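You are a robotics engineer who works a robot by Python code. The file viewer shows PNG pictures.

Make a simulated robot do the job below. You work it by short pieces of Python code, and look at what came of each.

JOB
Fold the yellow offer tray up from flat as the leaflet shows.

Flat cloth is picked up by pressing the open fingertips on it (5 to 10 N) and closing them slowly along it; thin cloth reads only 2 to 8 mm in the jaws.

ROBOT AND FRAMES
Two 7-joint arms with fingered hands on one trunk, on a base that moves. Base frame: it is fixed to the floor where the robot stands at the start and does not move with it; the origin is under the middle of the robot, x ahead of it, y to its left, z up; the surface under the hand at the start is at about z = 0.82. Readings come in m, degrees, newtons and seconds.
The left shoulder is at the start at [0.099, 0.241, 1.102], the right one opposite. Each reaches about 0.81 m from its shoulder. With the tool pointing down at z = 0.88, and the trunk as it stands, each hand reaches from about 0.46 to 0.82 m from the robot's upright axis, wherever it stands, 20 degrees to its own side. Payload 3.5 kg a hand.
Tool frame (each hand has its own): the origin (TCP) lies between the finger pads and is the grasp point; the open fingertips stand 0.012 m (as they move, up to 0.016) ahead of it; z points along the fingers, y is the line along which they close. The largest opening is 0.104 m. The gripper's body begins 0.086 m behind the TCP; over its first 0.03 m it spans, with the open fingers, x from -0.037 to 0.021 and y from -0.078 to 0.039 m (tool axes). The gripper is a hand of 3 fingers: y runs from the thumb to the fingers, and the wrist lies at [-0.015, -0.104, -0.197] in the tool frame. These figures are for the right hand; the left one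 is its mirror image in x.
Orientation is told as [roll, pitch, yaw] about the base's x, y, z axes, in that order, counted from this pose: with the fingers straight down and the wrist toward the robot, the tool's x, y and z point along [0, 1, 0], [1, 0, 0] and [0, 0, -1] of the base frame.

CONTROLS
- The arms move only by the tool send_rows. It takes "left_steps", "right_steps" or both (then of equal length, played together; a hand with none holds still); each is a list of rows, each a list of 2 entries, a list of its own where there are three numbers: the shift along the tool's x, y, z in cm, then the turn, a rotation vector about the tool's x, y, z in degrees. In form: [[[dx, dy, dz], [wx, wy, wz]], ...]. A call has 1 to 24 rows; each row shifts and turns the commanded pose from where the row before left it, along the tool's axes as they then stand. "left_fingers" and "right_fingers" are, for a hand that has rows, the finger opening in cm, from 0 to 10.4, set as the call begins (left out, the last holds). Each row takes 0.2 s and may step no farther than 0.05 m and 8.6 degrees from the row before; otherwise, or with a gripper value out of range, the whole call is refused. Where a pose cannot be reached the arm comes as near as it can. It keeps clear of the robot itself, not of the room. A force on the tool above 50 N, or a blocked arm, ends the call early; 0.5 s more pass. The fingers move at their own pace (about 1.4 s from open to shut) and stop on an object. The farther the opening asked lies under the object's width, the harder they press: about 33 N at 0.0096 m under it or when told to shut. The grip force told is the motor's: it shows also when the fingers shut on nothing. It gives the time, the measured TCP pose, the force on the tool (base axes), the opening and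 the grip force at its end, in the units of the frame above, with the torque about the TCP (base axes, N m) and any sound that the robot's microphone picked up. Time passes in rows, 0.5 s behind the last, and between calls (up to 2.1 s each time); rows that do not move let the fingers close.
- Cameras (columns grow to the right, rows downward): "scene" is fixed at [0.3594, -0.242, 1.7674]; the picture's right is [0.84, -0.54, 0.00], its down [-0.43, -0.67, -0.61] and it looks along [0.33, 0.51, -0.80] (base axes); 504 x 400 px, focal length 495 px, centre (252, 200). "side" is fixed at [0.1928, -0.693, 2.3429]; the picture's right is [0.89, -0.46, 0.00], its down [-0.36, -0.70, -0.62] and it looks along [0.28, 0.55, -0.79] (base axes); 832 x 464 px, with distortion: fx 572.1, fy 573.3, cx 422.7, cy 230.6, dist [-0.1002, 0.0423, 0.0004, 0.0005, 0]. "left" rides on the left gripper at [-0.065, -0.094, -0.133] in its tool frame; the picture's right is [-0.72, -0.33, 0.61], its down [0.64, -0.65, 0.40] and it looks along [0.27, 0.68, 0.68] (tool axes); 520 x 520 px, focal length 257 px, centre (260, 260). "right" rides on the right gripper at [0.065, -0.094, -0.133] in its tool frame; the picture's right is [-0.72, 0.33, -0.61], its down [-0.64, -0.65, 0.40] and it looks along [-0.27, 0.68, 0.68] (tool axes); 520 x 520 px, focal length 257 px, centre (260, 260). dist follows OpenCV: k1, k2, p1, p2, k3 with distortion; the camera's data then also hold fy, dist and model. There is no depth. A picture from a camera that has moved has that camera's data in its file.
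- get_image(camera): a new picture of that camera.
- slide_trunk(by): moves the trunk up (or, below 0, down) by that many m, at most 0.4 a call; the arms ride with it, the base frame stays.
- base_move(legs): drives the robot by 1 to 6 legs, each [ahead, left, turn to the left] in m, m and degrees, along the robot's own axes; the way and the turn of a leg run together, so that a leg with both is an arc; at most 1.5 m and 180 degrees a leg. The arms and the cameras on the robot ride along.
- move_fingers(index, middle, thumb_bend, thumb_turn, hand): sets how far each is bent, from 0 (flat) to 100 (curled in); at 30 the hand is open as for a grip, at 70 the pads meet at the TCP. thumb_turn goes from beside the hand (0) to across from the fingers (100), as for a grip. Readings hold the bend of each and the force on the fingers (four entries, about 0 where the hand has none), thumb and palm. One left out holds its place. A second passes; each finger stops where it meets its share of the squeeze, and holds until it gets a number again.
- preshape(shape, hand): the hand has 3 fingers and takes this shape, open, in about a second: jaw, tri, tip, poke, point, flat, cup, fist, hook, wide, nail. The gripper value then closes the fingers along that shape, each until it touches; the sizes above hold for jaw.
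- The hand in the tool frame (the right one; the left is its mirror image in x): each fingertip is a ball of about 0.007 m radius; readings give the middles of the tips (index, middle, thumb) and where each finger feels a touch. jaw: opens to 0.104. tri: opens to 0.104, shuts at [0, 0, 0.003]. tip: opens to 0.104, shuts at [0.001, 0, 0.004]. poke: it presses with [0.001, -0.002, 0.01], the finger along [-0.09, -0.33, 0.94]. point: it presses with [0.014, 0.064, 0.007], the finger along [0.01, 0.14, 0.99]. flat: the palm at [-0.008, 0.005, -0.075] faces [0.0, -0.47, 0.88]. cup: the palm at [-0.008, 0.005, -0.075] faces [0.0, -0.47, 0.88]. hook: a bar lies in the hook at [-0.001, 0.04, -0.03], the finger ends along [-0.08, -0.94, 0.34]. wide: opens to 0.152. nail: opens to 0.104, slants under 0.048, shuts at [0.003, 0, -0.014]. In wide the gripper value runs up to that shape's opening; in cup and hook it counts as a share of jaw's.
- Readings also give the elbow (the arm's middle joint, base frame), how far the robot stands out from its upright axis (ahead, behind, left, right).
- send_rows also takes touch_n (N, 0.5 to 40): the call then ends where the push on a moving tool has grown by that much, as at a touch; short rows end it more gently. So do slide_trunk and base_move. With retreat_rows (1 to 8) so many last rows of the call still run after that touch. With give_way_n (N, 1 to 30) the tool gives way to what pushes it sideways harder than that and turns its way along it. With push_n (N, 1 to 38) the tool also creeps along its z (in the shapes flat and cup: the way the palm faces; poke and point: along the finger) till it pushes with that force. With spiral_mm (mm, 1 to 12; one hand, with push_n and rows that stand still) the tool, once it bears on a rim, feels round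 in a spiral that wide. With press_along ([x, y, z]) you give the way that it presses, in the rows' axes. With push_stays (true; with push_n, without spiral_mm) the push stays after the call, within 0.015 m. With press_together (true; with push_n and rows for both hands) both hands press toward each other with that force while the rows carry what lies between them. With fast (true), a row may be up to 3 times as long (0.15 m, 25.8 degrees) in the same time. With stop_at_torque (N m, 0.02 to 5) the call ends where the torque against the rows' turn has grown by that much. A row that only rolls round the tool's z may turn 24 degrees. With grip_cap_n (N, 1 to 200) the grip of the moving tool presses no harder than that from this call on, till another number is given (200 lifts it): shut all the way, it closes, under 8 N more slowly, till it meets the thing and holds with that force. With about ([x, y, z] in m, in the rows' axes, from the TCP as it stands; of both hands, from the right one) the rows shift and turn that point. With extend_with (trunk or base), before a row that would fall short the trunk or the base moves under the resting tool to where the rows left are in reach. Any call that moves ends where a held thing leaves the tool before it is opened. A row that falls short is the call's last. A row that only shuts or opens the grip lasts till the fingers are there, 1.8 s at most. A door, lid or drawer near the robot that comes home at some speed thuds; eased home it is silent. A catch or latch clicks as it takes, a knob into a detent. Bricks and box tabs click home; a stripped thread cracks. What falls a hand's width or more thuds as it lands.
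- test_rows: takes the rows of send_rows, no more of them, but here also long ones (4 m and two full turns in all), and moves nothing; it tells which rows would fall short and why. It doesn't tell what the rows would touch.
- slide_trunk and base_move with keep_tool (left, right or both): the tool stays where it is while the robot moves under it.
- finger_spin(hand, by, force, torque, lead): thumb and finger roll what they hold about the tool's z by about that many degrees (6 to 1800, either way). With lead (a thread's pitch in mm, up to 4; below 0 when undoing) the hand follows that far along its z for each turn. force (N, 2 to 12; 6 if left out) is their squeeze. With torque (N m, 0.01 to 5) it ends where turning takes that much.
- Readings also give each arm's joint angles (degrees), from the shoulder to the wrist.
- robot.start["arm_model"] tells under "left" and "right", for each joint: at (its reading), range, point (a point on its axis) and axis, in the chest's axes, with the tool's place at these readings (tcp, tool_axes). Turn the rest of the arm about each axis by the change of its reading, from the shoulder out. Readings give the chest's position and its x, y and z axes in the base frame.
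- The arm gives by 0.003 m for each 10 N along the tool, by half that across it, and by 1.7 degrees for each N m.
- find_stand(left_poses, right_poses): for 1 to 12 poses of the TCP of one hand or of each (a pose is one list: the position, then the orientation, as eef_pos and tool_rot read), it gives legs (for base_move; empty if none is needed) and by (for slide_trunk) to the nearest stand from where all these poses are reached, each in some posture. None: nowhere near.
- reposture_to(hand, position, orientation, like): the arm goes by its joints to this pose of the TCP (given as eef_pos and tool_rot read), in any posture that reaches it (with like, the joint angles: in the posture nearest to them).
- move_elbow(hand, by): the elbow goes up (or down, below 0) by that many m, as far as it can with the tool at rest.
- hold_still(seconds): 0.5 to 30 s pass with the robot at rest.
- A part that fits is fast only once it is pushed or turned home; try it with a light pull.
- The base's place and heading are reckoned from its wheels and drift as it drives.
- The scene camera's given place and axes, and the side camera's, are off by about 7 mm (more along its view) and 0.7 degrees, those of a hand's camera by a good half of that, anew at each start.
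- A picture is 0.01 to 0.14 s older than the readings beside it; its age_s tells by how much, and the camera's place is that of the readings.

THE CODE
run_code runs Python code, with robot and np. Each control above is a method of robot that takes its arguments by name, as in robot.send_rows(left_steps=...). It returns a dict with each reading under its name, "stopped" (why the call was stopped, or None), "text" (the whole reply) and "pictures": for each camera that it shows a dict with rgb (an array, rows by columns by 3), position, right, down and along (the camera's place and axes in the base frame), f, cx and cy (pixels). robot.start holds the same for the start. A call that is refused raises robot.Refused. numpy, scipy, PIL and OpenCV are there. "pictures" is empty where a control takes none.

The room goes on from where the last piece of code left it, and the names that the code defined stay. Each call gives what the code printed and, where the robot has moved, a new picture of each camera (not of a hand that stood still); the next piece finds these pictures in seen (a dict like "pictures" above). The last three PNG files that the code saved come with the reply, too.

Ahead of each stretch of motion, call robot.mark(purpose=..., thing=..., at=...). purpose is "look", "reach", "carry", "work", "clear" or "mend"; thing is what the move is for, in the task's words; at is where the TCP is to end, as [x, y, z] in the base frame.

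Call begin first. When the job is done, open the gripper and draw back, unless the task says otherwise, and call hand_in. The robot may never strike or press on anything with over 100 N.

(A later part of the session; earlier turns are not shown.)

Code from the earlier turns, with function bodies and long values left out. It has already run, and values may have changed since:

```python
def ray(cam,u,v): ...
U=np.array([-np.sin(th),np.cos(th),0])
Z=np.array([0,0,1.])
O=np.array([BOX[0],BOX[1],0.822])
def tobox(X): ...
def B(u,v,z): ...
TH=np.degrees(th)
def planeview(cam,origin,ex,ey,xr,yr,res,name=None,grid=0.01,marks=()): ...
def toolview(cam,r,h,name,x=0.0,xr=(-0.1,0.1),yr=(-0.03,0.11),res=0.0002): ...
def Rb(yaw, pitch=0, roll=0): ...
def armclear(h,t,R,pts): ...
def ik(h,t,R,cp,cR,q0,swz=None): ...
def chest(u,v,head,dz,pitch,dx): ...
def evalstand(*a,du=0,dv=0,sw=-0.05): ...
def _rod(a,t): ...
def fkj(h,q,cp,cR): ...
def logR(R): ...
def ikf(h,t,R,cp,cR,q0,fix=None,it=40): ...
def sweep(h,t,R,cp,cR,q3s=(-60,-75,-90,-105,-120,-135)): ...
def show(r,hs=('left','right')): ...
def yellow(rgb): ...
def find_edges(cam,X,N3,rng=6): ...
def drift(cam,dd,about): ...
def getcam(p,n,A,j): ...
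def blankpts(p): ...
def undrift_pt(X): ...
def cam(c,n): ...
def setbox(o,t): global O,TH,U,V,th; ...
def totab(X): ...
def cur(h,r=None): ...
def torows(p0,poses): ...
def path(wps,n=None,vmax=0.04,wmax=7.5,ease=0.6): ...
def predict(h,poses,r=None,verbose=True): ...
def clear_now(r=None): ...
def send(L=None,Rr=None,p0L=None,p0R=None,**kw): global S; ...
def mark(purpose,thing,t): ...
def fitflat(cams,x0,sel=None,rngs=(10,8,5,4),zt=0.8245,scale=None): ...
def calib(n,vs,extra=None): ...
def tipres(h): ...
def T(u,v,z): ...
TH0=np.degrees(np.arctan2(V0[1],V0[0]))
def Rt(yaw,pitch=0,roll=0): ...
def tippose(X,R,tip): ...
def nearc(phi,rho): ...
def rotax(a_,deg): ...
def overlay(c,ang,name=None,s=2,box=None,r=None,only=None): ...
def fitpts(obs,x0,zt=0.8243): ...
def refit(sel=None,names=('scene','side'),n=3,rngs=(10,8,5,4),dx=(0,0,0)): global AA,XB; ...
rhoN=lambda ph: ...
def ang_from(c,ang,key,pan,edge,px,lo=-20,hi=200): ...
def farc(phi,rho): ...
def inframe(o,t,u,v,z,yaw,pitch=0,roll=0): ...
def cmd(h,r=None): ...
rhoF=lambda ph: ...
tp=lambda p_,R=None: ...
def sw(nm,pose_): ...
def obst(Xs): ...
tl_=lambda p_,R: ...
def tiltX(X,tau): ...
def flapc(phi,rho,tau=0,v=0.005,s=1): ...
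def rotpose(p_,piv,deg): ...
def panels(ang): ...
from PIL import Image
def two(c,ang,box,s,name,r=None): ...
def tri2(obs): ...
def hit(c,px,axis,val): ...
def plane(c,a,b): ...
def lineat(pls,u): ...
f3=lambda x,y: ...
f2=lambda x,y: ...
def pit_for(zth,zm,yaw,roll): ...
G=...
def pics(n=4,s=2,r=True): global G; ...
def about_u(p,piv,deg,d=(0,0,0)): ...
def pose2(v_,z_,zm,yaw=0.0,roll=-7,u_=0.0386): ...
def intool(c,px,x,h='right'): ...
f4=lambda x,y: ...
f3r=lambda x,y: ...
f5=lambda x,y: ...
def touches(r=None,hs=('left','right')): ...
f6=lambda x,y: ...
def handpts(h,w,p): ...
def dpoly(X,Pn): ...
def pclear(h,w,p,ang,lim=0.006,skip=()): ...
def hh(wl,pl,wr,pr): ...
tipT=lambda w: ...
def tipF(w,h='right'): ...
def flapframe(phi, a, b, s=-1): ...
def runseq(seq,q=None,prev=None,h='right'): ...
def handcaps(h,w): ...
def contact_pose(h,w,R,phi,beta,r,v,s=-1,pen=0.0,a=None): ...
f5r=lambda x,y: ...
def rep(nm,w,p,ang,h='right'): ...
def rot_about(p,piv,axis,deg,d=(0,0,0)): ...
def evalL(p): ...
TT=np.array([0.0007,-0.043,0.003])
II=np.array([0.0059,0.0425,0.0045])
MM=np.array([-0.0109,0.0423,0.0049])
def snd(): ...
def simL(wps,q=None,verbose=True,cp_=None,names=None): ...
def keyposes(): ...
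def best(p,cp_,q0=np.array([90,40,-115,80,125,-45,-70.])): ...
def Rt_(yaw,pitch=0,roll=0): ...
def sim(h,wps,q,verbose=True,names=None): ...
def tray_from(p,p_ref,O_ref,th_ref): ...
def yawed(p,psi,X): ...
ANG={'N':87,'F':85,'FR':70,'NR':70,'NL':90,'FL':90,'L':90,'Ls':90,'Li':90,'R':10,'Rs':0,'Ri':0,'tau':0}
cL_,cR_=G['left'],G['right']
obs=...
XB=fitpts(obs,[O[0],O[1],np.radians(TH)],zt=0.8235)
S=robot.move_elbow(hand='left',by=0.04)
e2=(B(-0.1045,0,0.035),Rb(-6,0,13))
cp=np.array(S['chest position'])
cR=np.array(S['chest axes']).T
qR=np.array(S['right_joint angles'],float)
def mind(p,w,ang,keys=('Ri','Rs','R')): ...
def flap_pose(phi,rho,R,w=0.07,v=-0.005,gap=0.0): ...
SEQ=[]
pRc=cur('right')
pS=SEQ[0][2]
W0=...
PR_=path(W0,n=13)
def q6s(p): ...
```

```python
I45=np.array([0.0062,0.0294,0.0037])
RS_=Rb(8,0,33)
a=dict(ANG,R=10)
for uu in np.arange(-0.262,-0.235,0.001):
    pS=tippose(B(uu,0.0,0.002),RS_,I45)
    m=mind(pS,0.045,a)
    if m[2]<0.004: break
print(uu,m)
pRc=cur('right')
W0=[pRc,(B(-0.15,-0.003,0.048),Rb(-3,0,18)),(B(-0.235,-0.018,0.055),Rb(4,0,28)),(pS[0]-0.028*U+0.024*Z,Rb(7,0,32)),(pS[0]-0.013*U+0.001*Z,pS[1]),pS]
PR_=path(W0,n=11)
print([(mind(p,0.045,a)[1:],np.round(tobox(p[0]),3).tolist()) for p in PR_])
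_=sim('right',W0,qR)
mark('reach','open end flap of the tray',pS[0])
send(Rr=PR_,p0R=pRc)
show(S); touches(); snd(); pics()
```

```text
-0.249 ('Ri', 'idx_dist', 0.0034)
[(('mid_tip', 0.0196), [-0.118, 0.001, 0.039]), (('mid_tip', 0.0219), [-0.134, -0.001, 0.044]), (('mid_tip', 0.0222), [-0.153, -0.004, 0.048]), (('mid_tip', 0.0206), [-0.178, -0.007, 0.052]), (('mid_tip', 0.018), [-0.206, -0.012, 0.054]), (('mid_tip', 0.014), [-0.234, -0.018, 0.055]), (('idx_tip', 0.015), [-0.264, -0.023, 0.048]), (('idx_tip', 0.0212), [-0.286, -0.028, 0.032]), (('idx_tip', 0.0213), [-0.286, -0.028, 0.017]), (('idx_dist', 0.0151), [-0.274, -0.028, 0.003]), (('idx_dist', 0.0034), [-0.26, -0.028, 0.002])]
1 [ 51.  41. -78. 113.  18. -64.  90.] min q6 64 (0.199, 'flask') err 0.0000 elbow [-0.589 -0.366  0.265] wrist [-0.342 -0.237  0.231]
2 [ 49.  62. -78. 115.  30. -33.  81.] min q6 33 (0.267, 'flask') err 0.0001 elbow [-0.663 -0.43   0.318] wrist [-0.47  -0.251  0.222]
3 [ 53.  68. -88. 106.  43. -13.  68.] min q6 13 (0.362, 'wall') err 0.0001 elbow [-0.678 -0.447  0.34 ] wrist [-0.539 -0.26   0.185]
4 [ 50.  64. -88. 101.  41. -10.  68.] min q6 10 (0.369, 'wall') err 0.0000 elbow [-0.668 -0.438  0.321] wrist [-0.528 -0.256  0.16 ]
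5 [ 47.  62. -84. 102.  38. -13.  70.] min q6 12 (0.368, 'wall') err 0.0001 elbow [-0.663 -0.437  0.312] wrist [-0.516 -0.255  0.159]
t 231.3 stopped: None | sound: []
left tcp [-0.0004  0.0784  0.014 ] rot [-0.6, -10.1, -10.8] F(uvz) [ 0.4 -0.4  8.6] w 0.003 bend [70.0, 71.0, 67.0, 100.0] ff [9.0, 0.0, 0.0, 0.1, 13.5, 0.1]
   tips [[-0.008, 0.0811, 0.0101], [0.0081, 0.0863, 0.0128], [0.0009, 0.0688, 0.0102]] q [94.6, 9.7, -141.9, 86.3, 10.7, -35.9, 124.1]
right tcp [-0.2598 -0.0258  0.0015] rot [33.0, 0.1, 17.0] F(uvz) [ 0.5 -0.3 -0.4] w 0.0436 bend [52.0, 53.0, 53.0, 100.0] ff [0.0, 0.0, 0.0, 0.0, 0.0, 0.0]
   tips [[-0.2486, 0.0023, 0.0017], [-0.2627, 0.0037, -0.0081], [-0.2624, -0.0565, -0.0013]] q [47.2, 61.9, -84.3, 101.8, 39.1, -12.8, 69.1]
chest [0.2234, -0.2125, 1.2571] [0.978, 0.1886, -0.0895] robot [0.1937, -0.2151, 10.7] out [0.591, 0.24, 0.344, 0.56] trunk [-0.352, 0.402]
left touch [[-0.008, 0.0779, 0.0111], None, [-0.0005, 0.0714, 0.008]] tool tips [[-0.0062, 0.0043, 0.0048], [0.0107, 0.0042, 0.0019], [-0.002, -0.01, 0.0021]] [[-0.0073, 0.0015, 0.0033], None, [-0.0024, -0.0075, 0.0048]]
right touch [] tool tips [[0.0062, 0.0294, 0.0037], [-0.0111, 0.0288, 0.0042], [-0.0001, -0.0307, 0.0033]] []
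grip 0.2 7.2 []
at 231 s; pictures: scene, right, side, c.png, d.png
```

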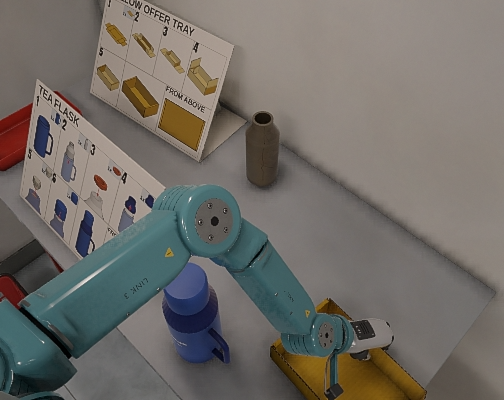

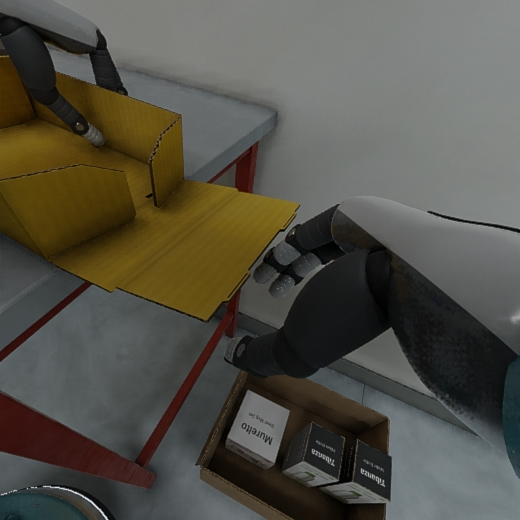

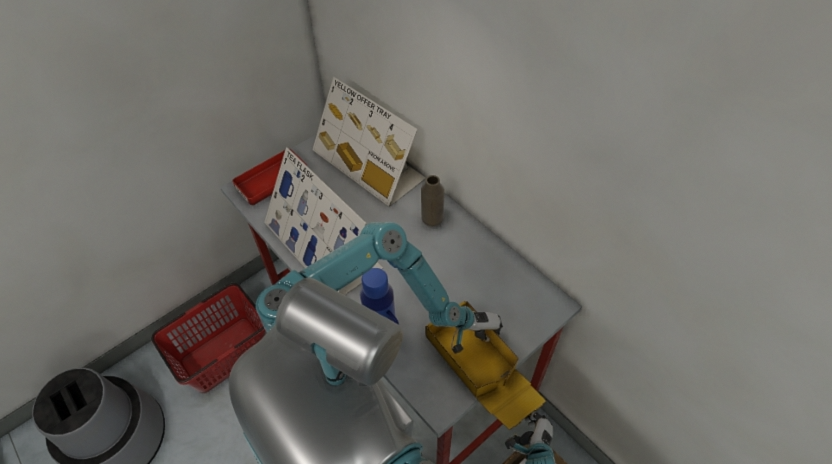

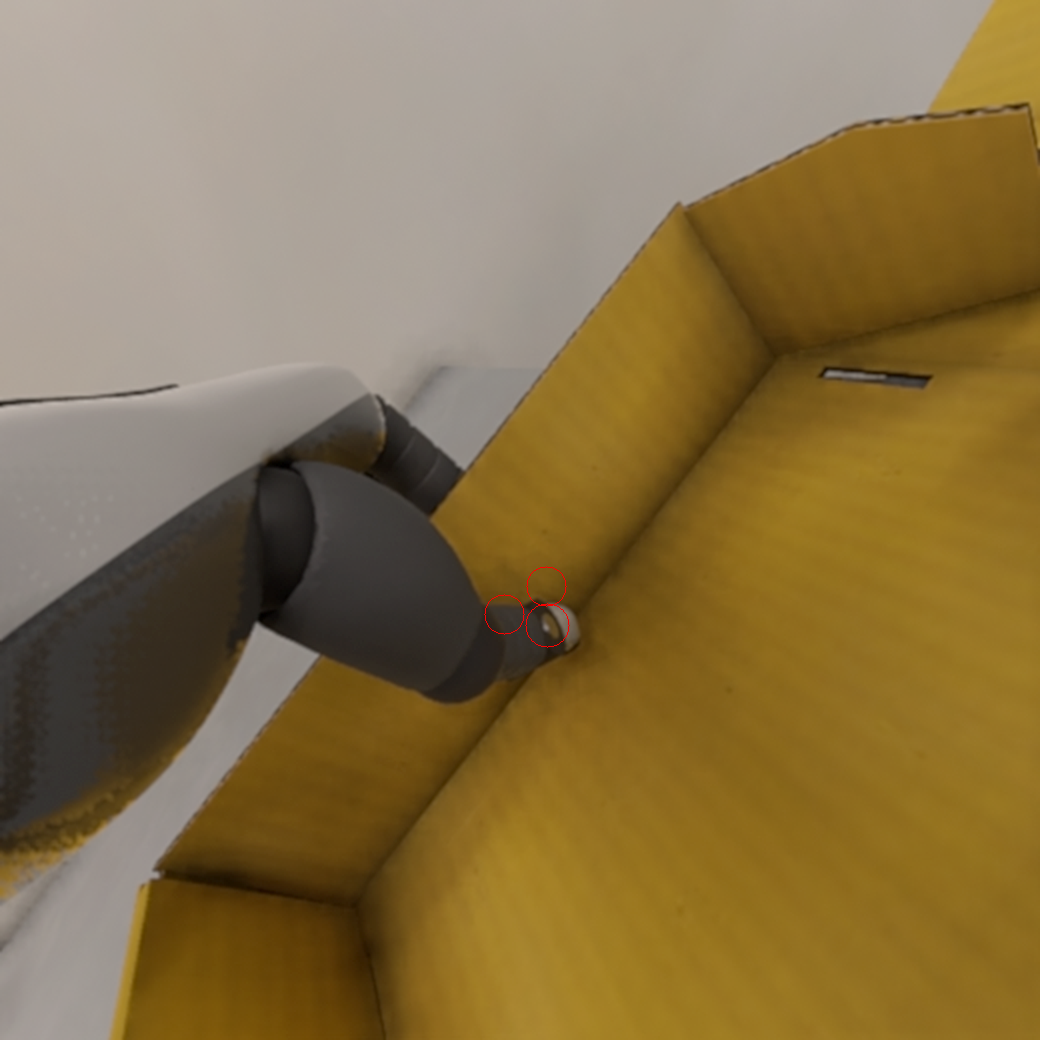

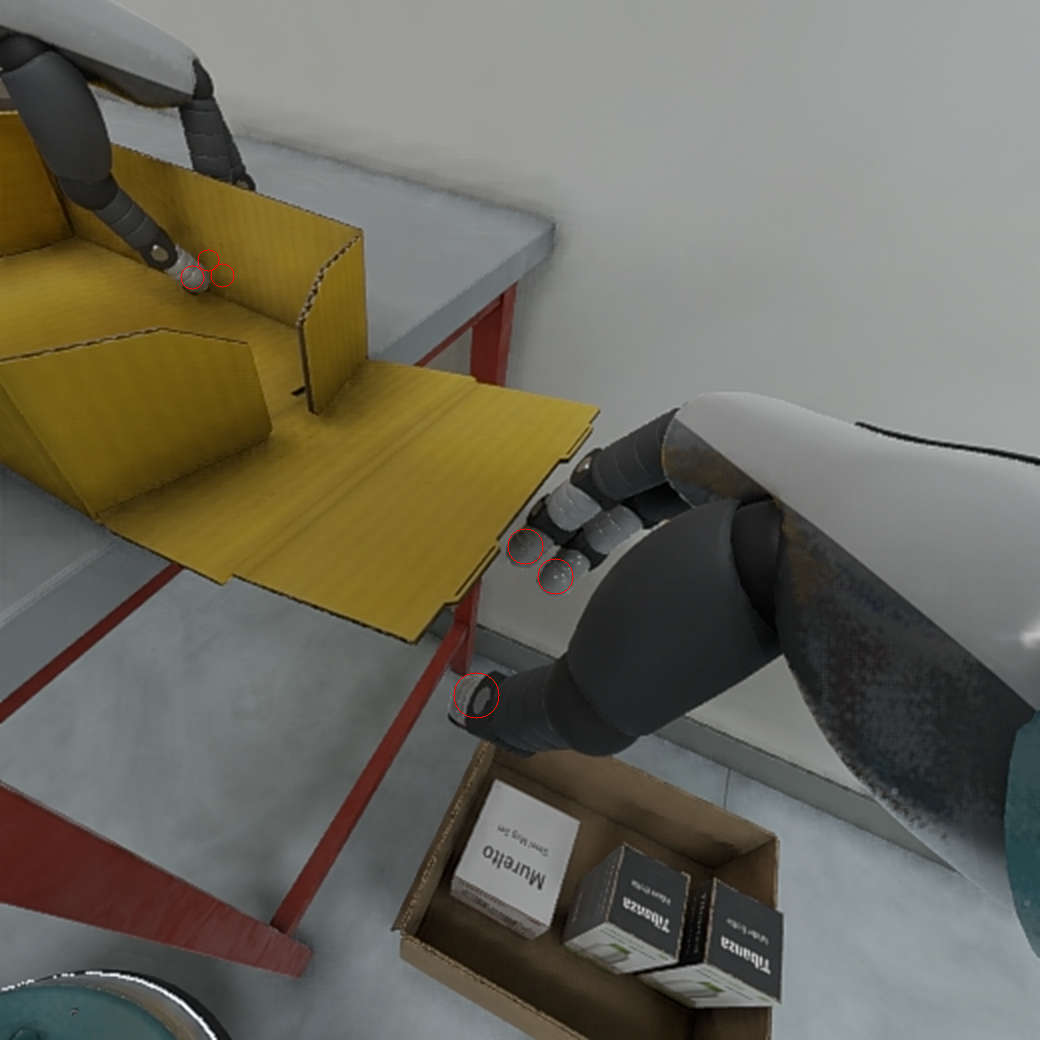

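```python
cL_,cR_=G['left'],G['right']
Image.fromarray(cR_['rgb']).crop((20,140,220,300)).resize((1200,960),Image.BICUBIC).save('d.png')
def earfit(c,px,sgn,ea=70,name=''):
    # ray meets the ear's (near vertical) plane
    d=ray(c,np.array(px,float)) if False else None
    best=None
    for uu in np.arange(-0.15,-0.112,0.0002):
        X=hit(c,px,0,uu); L_=(-0.1155-X[0])/np.cos(np.radians(ea)); ve=sgn*(0.072+0.07*X[2]-L_*np.sin(np.radians(ea)))
        if best is None or abs(ve-X[1])<best[0]: best=(abs(ve-X[1]),X,L_)
    print(name,np.round(best[1],4),'L %.4f'%best[2])
for nm,px in [('NR tip bot',(271,432)),('NR chamfer',(255,446)),('NR tip top',(247,343)),('NR top corner',(161,329)),('NR root bot',(97,515))]:
    earfit(cR_,f2(*px),-1,70,nm)
print('FR tip bot',[np.round(hit(cR_,f2(314,413),1,v_),4).tolist() for v_ in (0.009,0.012)])
print('FR tip top',[np.round(hit(cR_,f2(300,324),1,v_),4).tolist() for v_ in (0.012,0.015)])
print('flap',np.round(hit(cR_,f2(414,641),1,-0.069),4),np.round(hit(cR_,f2(222,583),1,-0.0735),4),np.round(hit(cR_,f2(97,522),1,-0.0735),4))
```

```text
NR tip bot [-0.1384 -0.0102  0.0126] L 0.0670
NR chamfer [-0.1358 -0.017   0.0086] L 0.0594
NR tip top [-0.1392 -0.0107  0.0511] L 0.0693
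NR top corner [-0.1314 -0.0326  0.0617] L 0.0465
NR root bot [-0.1164 -0.0694  0.0024] L 0.0026
FR tip bot [[-0.1427, 0.009, 0.0129], [-0.1393, 0.012, 0.0097]]
FR tip top [[-0.1409, 0.012, 0.0502], [-0.1375, 0.015, 0.048]]
flap [-0.2498 -0.069   0.0374] [-0.1861 -0.0735  0.0187] [-0.1266 -0.0735  0.0086]
at 231 s; pictures: d.png
```

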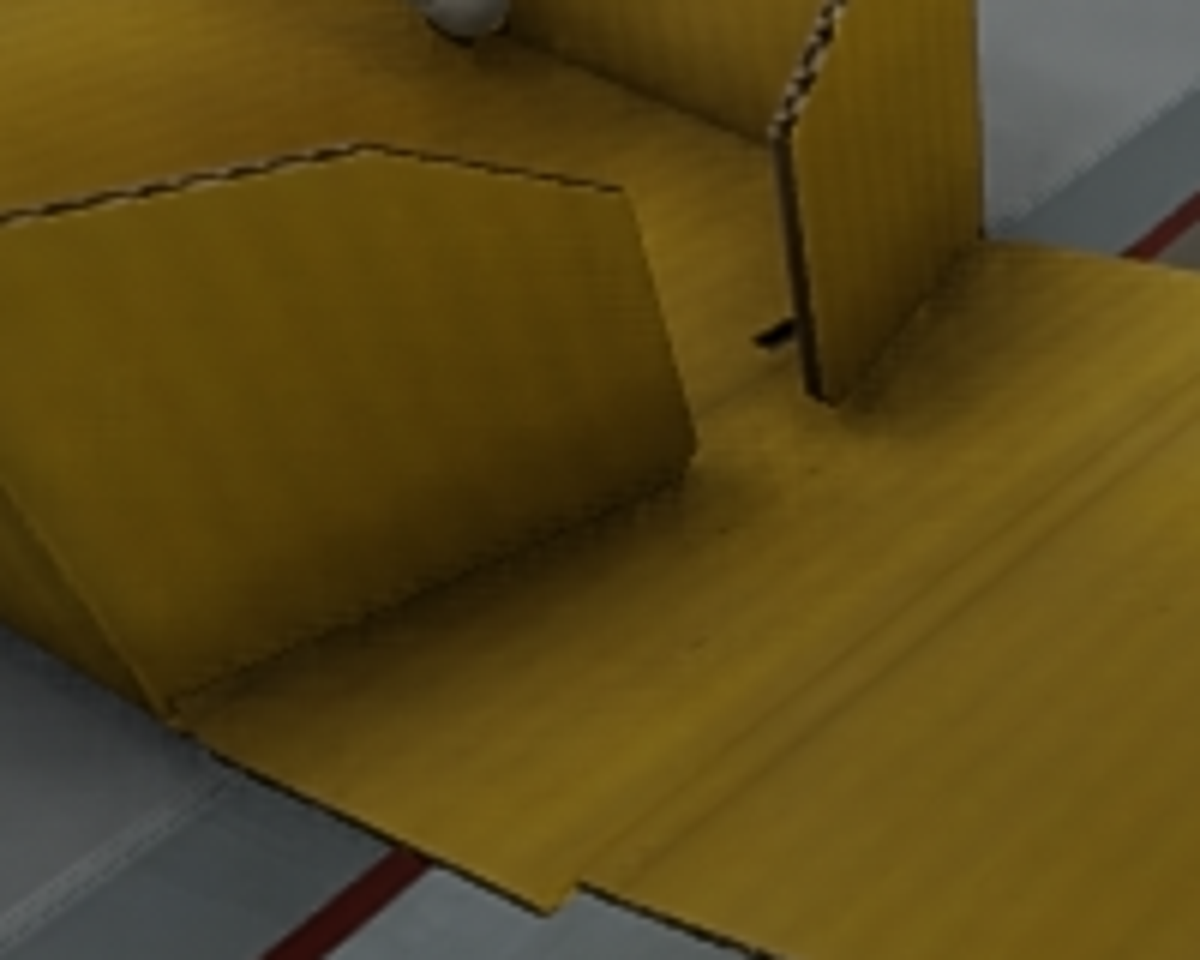

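```python
def flap_pose(phi,rho,R,w=0.045,v=0.0,gap=0.0):
    d=np.array([-np.cos(np.radians(phi)),np.sin(np.radians(phi))]); n=np.array([-d[1],d[0]])
    a=dict(ANG,R=phi,Rs=0,Ri=0); tip_=np.array([0.0062,0.007+w/2,0.004])
    for off in np.arange(0.04,0.004,-0.0005):
        X=np.array([-0.1185,0.001])+rho*d+off*n
        p=tippose(B(X[0],v,X[1]),R,tip_)
        m=mind(p,w,a)
        if m[2]<=gap: break
    return p,off,m
ANG.update(FR=70,NR=70)
W1=[]
for phi,rho,o_ in [(13,0.1205,(8,0,33)),(22,0.119,(8,0,33)),(33,0.117,(9,0,32)),(45,0.115,(11,0,30))]:
    p,off,m=flap_pose(phi,rho,Rb(*o_),gap=-0.001); W1.append(p)
    print(phi,round(off,4),m,np.round(tobox(p[0]+p[1]@I45),4))
pRc=cur('right')
PR_=path([pRc]+W1,n=9,ease=0.4)
print([np.round(tobox(p[0]+p[1]@I45),3).tolist() for p in PR_])
mark('work','open end wall of the tray',PR_[-1][0])
send(Rr=PR_,p0R=pRc)
show(S); touches(); snd(); pics()
```

```text
13 0.023 ('Ri', 'idx_dist', -0.001) [-0.2413 -0.0001  0.0059]
22 0.019 ('Ri', 'idx_dist', -0.0011) [-0.2361 -0.0001  0.0282]
33 0.016 ('Ri', 'idx_dist', -0.0013) [-0.2255 -0.0001  0.0516]
45 0.0135 ('Ri', 'idx_dist', -0.0012) [-0.2095 -0.0001  0.073 ]
[[-0.242, 0.0, 0.005], [-0.239, -0.0, 0.011], [-0.238, -0.0, 0.022], [-0.235, -0.0, 0.032], [-0.23, -0.0, 0.043], [-0.225, -0.0, 0.053], [-0.22, -0.0, 0.061], [-0.214, -0.0, 0.067], [-0.21, -0.0, 0.073]]
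t 233.6 stopped: None | sound: []
left tcp [-0.001   0.0786  0.0157] rot [-0.6, -9.8, -11.0] F(uvz) [ 1.6  0.8 10.3] w 0.003 bend [70.0, 71.0, 67.0, 100.0] ff [11.2, 0.0, 0.0, 0.0, 15.2, 0.0]
   tips [[-0.0084, 0.0818, 0.0125], [0.0075, 0.0865, 0.0144], [0.0003, 0.069, 0.0119]] q [94.8, 9.5, -142.1, 86.1, 11.2, -35.4, 123.8]
right tcp [-0.2209 -0.0286  0.0737] rot [30.2, -0.2, 20.2] F(uvz) [-2.3 -1.4 -0.3] w 0.0439 bend [53.0, 53.0, 53.0, 100.0] ff [2.2, 0.0, 0.0, 0.0, 0.0, 0.0]
   tips [[-0.2094, -0.0015, 0.0735], [-0.2226, 0.0012, 0.0646], [-0.2253, -0.059, 0.0707]] q [53.5, 63.5, -80.6, 115.7, 42.2, -28.5, 68.8]
chest [0.2235, -0.2126, 1.2571] [0.978, 0.1886, -0.0896] robot [0.1937, -0.2151, 10.7] out [0.592, 0.24, 0.343, 0.565] trunk [-0.352, 0.402]
left touch [[-0.0068, 0.0777, 0.0134], None, [-0.0013, 0.0712, 0.0082]] tool tips [[-0.0058, 0.0049, 0.0042], [0.0107, 0.0042, 0.0019], [-0.002, -0.01, 0.0021]] [[-0.0057, 0.0007, 0.0025], None, [-0.0027, -0.0081, 0.0062]]
right touch [[-0.2071, 0.0075, 0.0854], None, None] tool tips [[0.005, 0.0288, 0.0033], [-0.0111, 0.0288, 0.0042], [-0.0001, -0.0307, 0.0033]] [[0.0115, 0.0381, -0.0067], None, None]
grip 0.1 6.7 []
at 234 s; pictures: scene, right, side, c.png, d.png
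```

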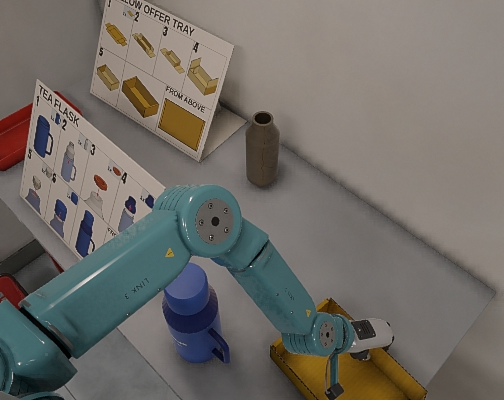

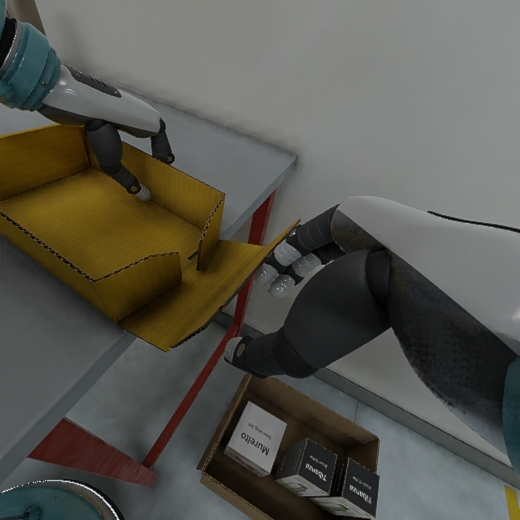

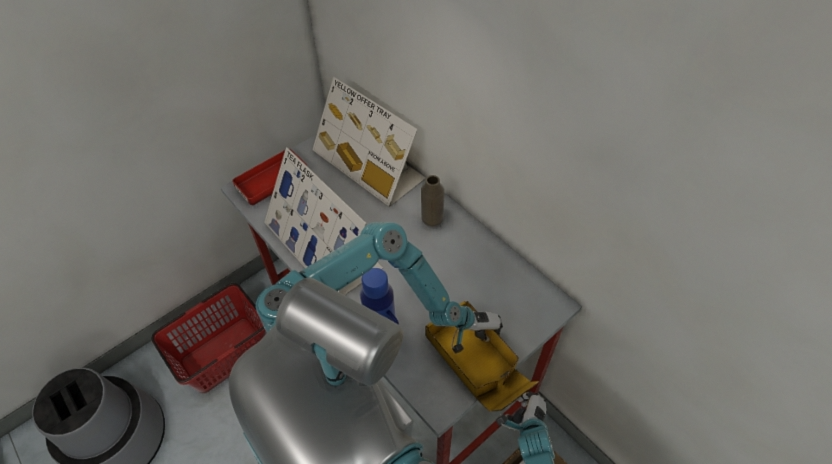

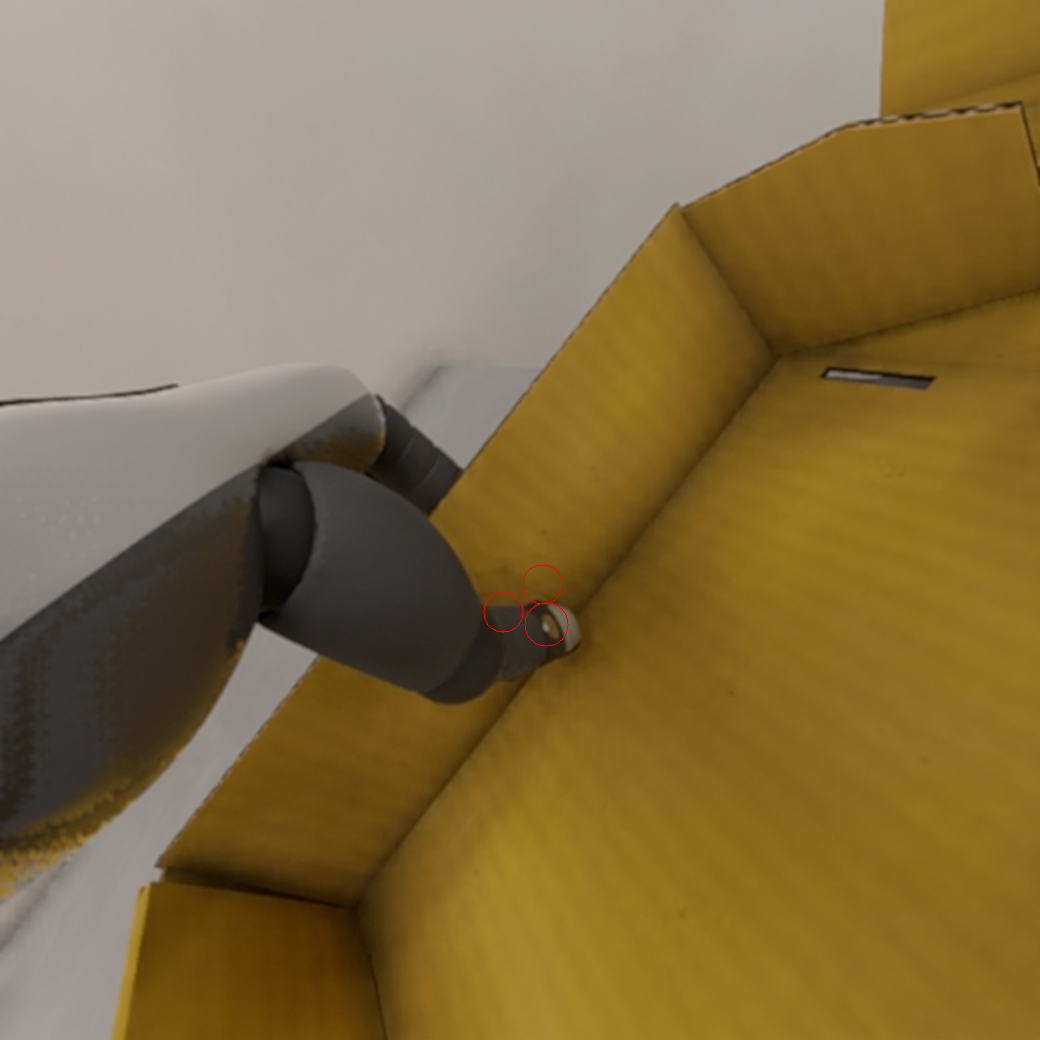

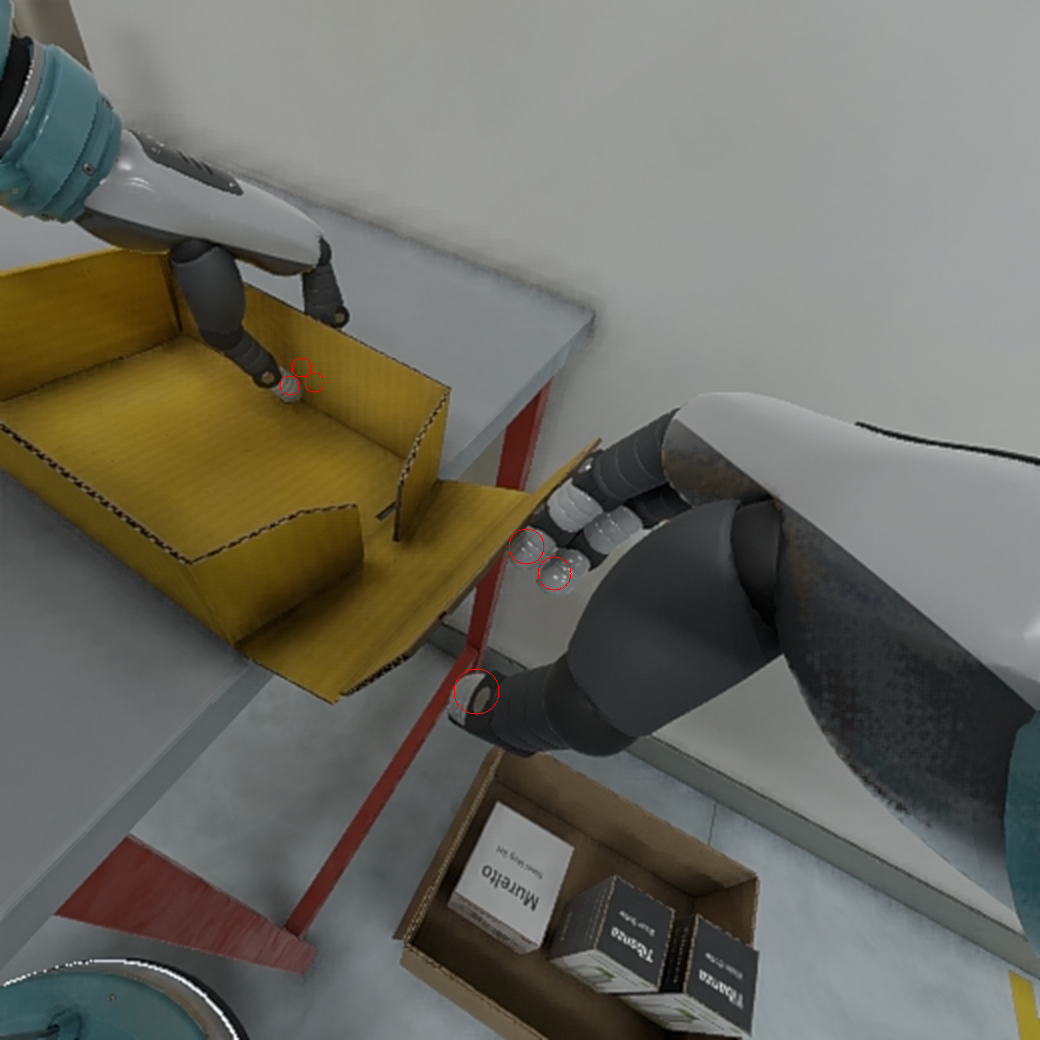

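```python
cR_=G['right']
print('outer end',np.round(hit(cR_,f2(333,702),1,-0.0735),4),np.round(hit(cR_,f2(528,493),1,0.0735),4),'inner tip far',np.round(hit(cR_,f2(600,439),1,0.069),4))
cp=np.array(S['chest position']); cR=np.array(S['chest axes']).T; qR=np.array(S['right_joint angles'],float)
W_=0.042
def clr(p,phi,be,w=W_,ea=70):
    a=dict(ANG,R=phi,Rs=be/2,Ri=be/2,FR=ea,NR=ea)
    c=pclear('right',w,p,a,0.05)
    th_=min([x for x in c if x[1].startswith('th')]+[('','',0.05)],key=lambda x:x[2]); fi=min([x for x in c if not x[1].startswith('th')]+[('','',0.05)],key=lambda x:x[2])
    return th_,fi
def sides(phi,be):
    H,d,n=flapframe(phi,be/2,be/2); return np.round(H+0.06*d,4)
SEQ=[]
for phi,be,r,o_ in [(20,62,0.049,(26,7,23)),(20,88,0.046,(44,19,14)),(19,112,0.045,(60,34,6)),(16,137,0.045,(70,47,0))]:
    p,l=contact_pose('right',W_,Rb(*o_),phi,be,r,0.0)
    print(phi,be,l,'F',np.round(tobox(p[0]+p[1]@tipF(W_)),4),'T',np.round(tobox(p[0]+p[1]@tipT(W_)),4),clr(p,phi,be),'tip',sides(phi,be)); SEQ.append(p)
pRc=cur('right')
_=sim('right',[pRc]+SEQ,qR)
```

```text
outer end [-0.1772 -0.0735  0.0271] [-0.1773  0.0735  0.0248] inner tip far [-0.2065  0.069   0.0819]
20 62 idx_dist F [-0.2056  0.      0.074 ] T [-0.2287 -0.0518  0.0689] (('', '', 0.05), ('Ri', 'idx_dist', 0.0011)) tip [-0.1898  0.      0.0873]
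20 88 idx_tip F [-0.1795  0.      0.0767] T [-0.2156 -0.0406  0.0597] (('Rs', 'th_tip', 0.0367), ('Ri', 'idx_tip', 0.0004)) tip [-0.1618  0.      0.0857]
19 112 idx_tip F [-0.159  -0.      0.0697] T [-0.1993 -0.026   0.039 ] (('Rs', 'th_tip', 0.0124), ('Ri', 'idx_tip', -0.0)) tip [-0.1402  0.      0.0733]
16 137 idx_tip F [-0.1444  0.      0.055 ] T [-0.1807 -0.0159  0.0141] (('R', 'th_tip', -0.0029), ('NR', 'idx_tip', -0.0014)) tip [-0.1262  0.      0.0522]
1 [ 61.  63. -89. 113.  50. -22.  48.] min q6 22 (0.363, 'wall') err 0.0001 elbow [-0.666 -0.413  0.343] wrist [-0.477 -0.236  0.237]
2 [  69.   60. -102.  109.   53.   -6.   28.] min q6 6 (0.351, 'flask') err 0.0002 elbow [-0.659 -0.394  0.352] wrist [-0.478 -0.23   0.215]
3 [  72.   54. -114.   97.   44.   21.   24.] min q6 2 (0.342, 'flask') err 0.0002 elbow [-0.64  -0.369  0.344] wrist [-0.492 -0.22   0.16 ]
4 [  64.   46. -112.   80.   40.   44.   20.] min q6 25 (0.338, 'flask') err 0.0000 elbow [-0.61  -0.357  0.304] wrist [-0.498 -0.208  0.095]
at 234 s; pictures: none, as the robot has not moved
```

```python
W_=0.05
SEQ=[]
for phi,be,r,o_ in [(21,60,0.048,(33,0,22)),(21,84,0.046,(56,8,10)),(20,105,0.045,(74,26,2)),(19,121,0.045,(80,43,0)),(17,135,0.045,(80,49,0))]:
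    p,l=contact_pose('right',W_,Rb(*o_),phi,be,r,0.0,pen=0.001)
    print(phi,be,l,'F',np.round(tobox(p[0]+p[1]@tipF(W_)),4),'T',np.round(tobox(p[0]+p[1]@tipT(W_)),4),clr(p,phi,be,W_),'tip',sides(phi,be)); SEQ.append(p)
pRc=cmd('right')
_=sim('right',[pRc]+SEQ,qR)
PR_=path([pRc]+SEQ,n=18,ease=0.4)
rows=torows(pRc,PR_); print(max(np.linalg.norm(r[1]) for r in rows))
print([np.round(tobox(p[0]+p[1]@tipF(W_))[[0,2]],3).tolist() for p in PR_])
print([np.round(tobox(p[0]+p[1]@tipT(W_))[[0,2]],3).tolist() for p in PR_])
print(robot.test_rows(right_steps=rows)['text'])
```

```text
21 60 idx_dist F [-0.2056  0.      0.0736] T [-0.2393 -0.0554  0.0755] (('', '', 0.05), ('Ri', 'idx_dist', 0.0002)) tip [-0.1904  0.      0.0882]
21 84 idx_tip F [-0.1802  0.      0.0773] T [-0.2323 -0.0379  0.0696] (('', '', 0.05), ('Ri', 'idx_tip', -0.0006)) tip [-0.1645  0.      0.0876]
20 105 idx_tip F [-0.162   0.      0.0716] T [-0.2178 -0.0186  0.0442] (('Rs', 'th_tip', 0.0311), ('Ri', 'idx_tip', -0.0009)) tip [-0.1451  0.      0.0781]
19 121 idx_tip F [-0.1507  0.      0.0642] T [-0.1977 -0.0108  0.0208] (('R', 'th_tip', 0.0101), ('Ri', 'idx_tip', -0.0011)) tip [-0.1332  0.      0.0666]
17 135 idx_tip F [-0.1439 -0.      0.0553] T [-0.1861 -0.01    0.007 ] (('R', 'th_tip', 0.0068), ('Ri', 'idx_tip', -0.0011)) tip [-0.1263  0.      0.0542]
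1 [ 70.  60. -94. 109.  76. -29.  24.] min q6 27 (0.354, 'wall') err 0.0001 elbow [-0.66  -0.392  0.358] wrist [-0.479 -0.204  0.256]
2 [ 71.  57. -94. 105.  91. -27. -14.] min q6 27 (0.347, 'flask') err 0.0001 elbow [-0.649 -0.376  0.354] wrist [-0.468 -0.188  0.252]
3 [ 48.  52. -70.  92. 128. -33. -79.] min q6 25 (0.346, 'flask') err 0.0002 elbow [-0.634 -0.402  0.289] wrist [-0.498 -0.178  0.192]
4 [  35.   42.  -54.   74.  145.  -52. -108.] min q6 35 (0.347, 'flask') err 0.0000 elbow [-0.593 -0.412  0.232] wrist [-0.515 -0.169  0.118]
5 [  33.   36.  -51.   66.  149.  -58. -116.] min q6 55 (0.349, 'flask') err 0.0000 elbow [-0.57  -0.41   0.214] wrist [-0.513 -0.169  0.084]
6.736841408038308
[[-0.213, 0.07], [-0.212, 0.072], [-0.21, 0.073], [-0.208, 0.074], [-0.205, 0.074], [-0.201, 0.075], [-0.195, 0.076], [-0.188, 0.077], [-0.18, 0.077], [-0.175, 0.078], [-0.17, 0.077], [-0.166, 0.074], [-0.162, 0.072], [-0.159, 0.07], [-0.156, 0.069], [-0.153, 0.066], [-0.149, 0.062], [-0.144, 0.055]]
[[-0.229, 0.072], [-0.232, 0.073], [-0.234, 0.074], [-0.237, 0.075], [-0.24, 0.075], [-0.24, 0.074], [-0.238, 0.073], [-0.235, 0.071], [-0.232, 0.07], [-0.229, 0.065], [-0.226, 0.058], [-0.222, 0.051], [-0.218, 0.044], [-0.212, 0.037], [-0.207, 0.031], [-0.201, 0.025], [-0.195, 0.017], [-0.186, 0.007]]
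every row is in reach
right fingertips at the last pose, as now bent (base frame): [[0.656, -0.226, 0.874], [0.672, -0.226, 0.874], [0.66, -0.266, 0.83]]
at 234 s; pictures: scene, side
```

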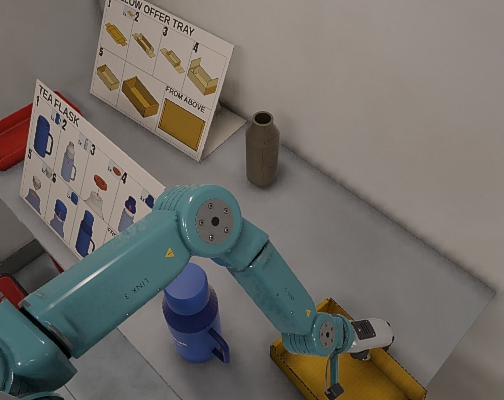

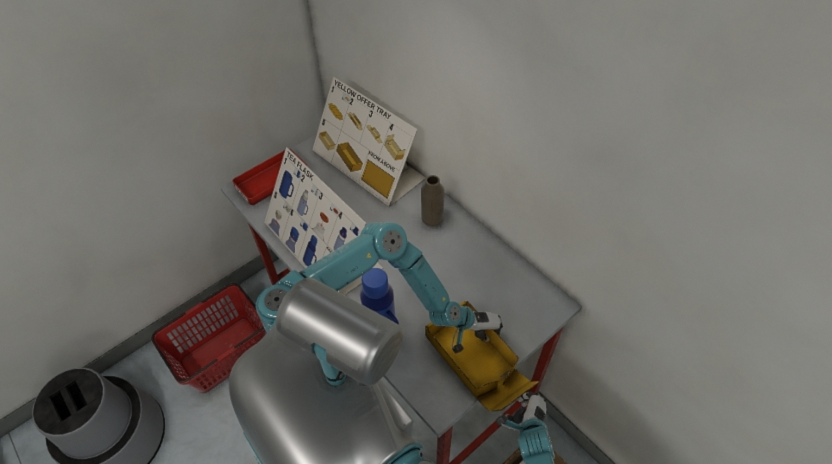

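```python
mark('work','inner wall at the open end',PR_[-1][0])
send(Rr=PR_,p0R=pRc,right_fingers=5.0)
show(S); touches(); snd(); pics()
```

```text
t 237.7 stopped: None | sound: []
left tcp [-0.0007  0.0785  0.0152] rot [-0.4, -10.0, -11.1] F(uvz) [ 1.1 -0.5  7.1] w 0.003 bend [70.0, 71.0, 67.0, 100.0] ff [8.3, 0.0, 0.0, 0.0, 12.1, 0.0]
   tips [[-0.0081, 0.0817, 0.012], [0.0078, 0.0864, 0.014], [0.0018, 0.0689, 0.0123]] q [94.5, 9.6, -142.1, 86.0, 10.7, -35.6, 123.9]
right tcp [-0.1709 -0.007   0.0342] rot [-0.2, -49.3, 88.8] F(uvz) [-2.6  0.6  2.3] w 0.0505 bend [50.0, 50.0, 52.0, 100.0] ff [0.1, 2.5, 0.1, 0.0, 0.0, 0.0]
   tips [[-0.1442, -0.0094, 0.0578], [-0.1478, 0.0081, 0.0567], [-0.1897, -0.0105, 0.0078]] q [29.4, 34.1, -44.0, 65.4, 142.8, -60.5, -112.8]
chest [0.2238, -0.2123, 1.2573] [0.978, 0.1886, -0.089] robot [0.1937, -0.2151, 10.7] out [0.591, 0.24, 0.343, 0.468] trunk [-0.352, 0.402]
left touch [[-0.0083, 0.0767, 0.0126], None, [0.0007, 0.0727, 0.0092]] tool tips [[-0.0058, 0.0049, 0.0042], [0.0107, 0.0042, 0.0019], [-0.0009, -0.0102, 0.0012]] [[-0.0077, 0.0005, 0.0028], None, [-0.0006, -0.0069, 0.0049]]
right touch [None, [-0.1427, 0.0052, 0.0506], None] tool tips [[0.0071, 0.0347, 0.0041], [-0.0107, 0.0336, 0.0046], [0.0002, -0.0325, 0.0027]] [None, [-0.007, 0.0319, 0.012], None]
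grip 0.1 6.8 []
at 238 s; pictures: scene, right, side, c.png, d.png
```

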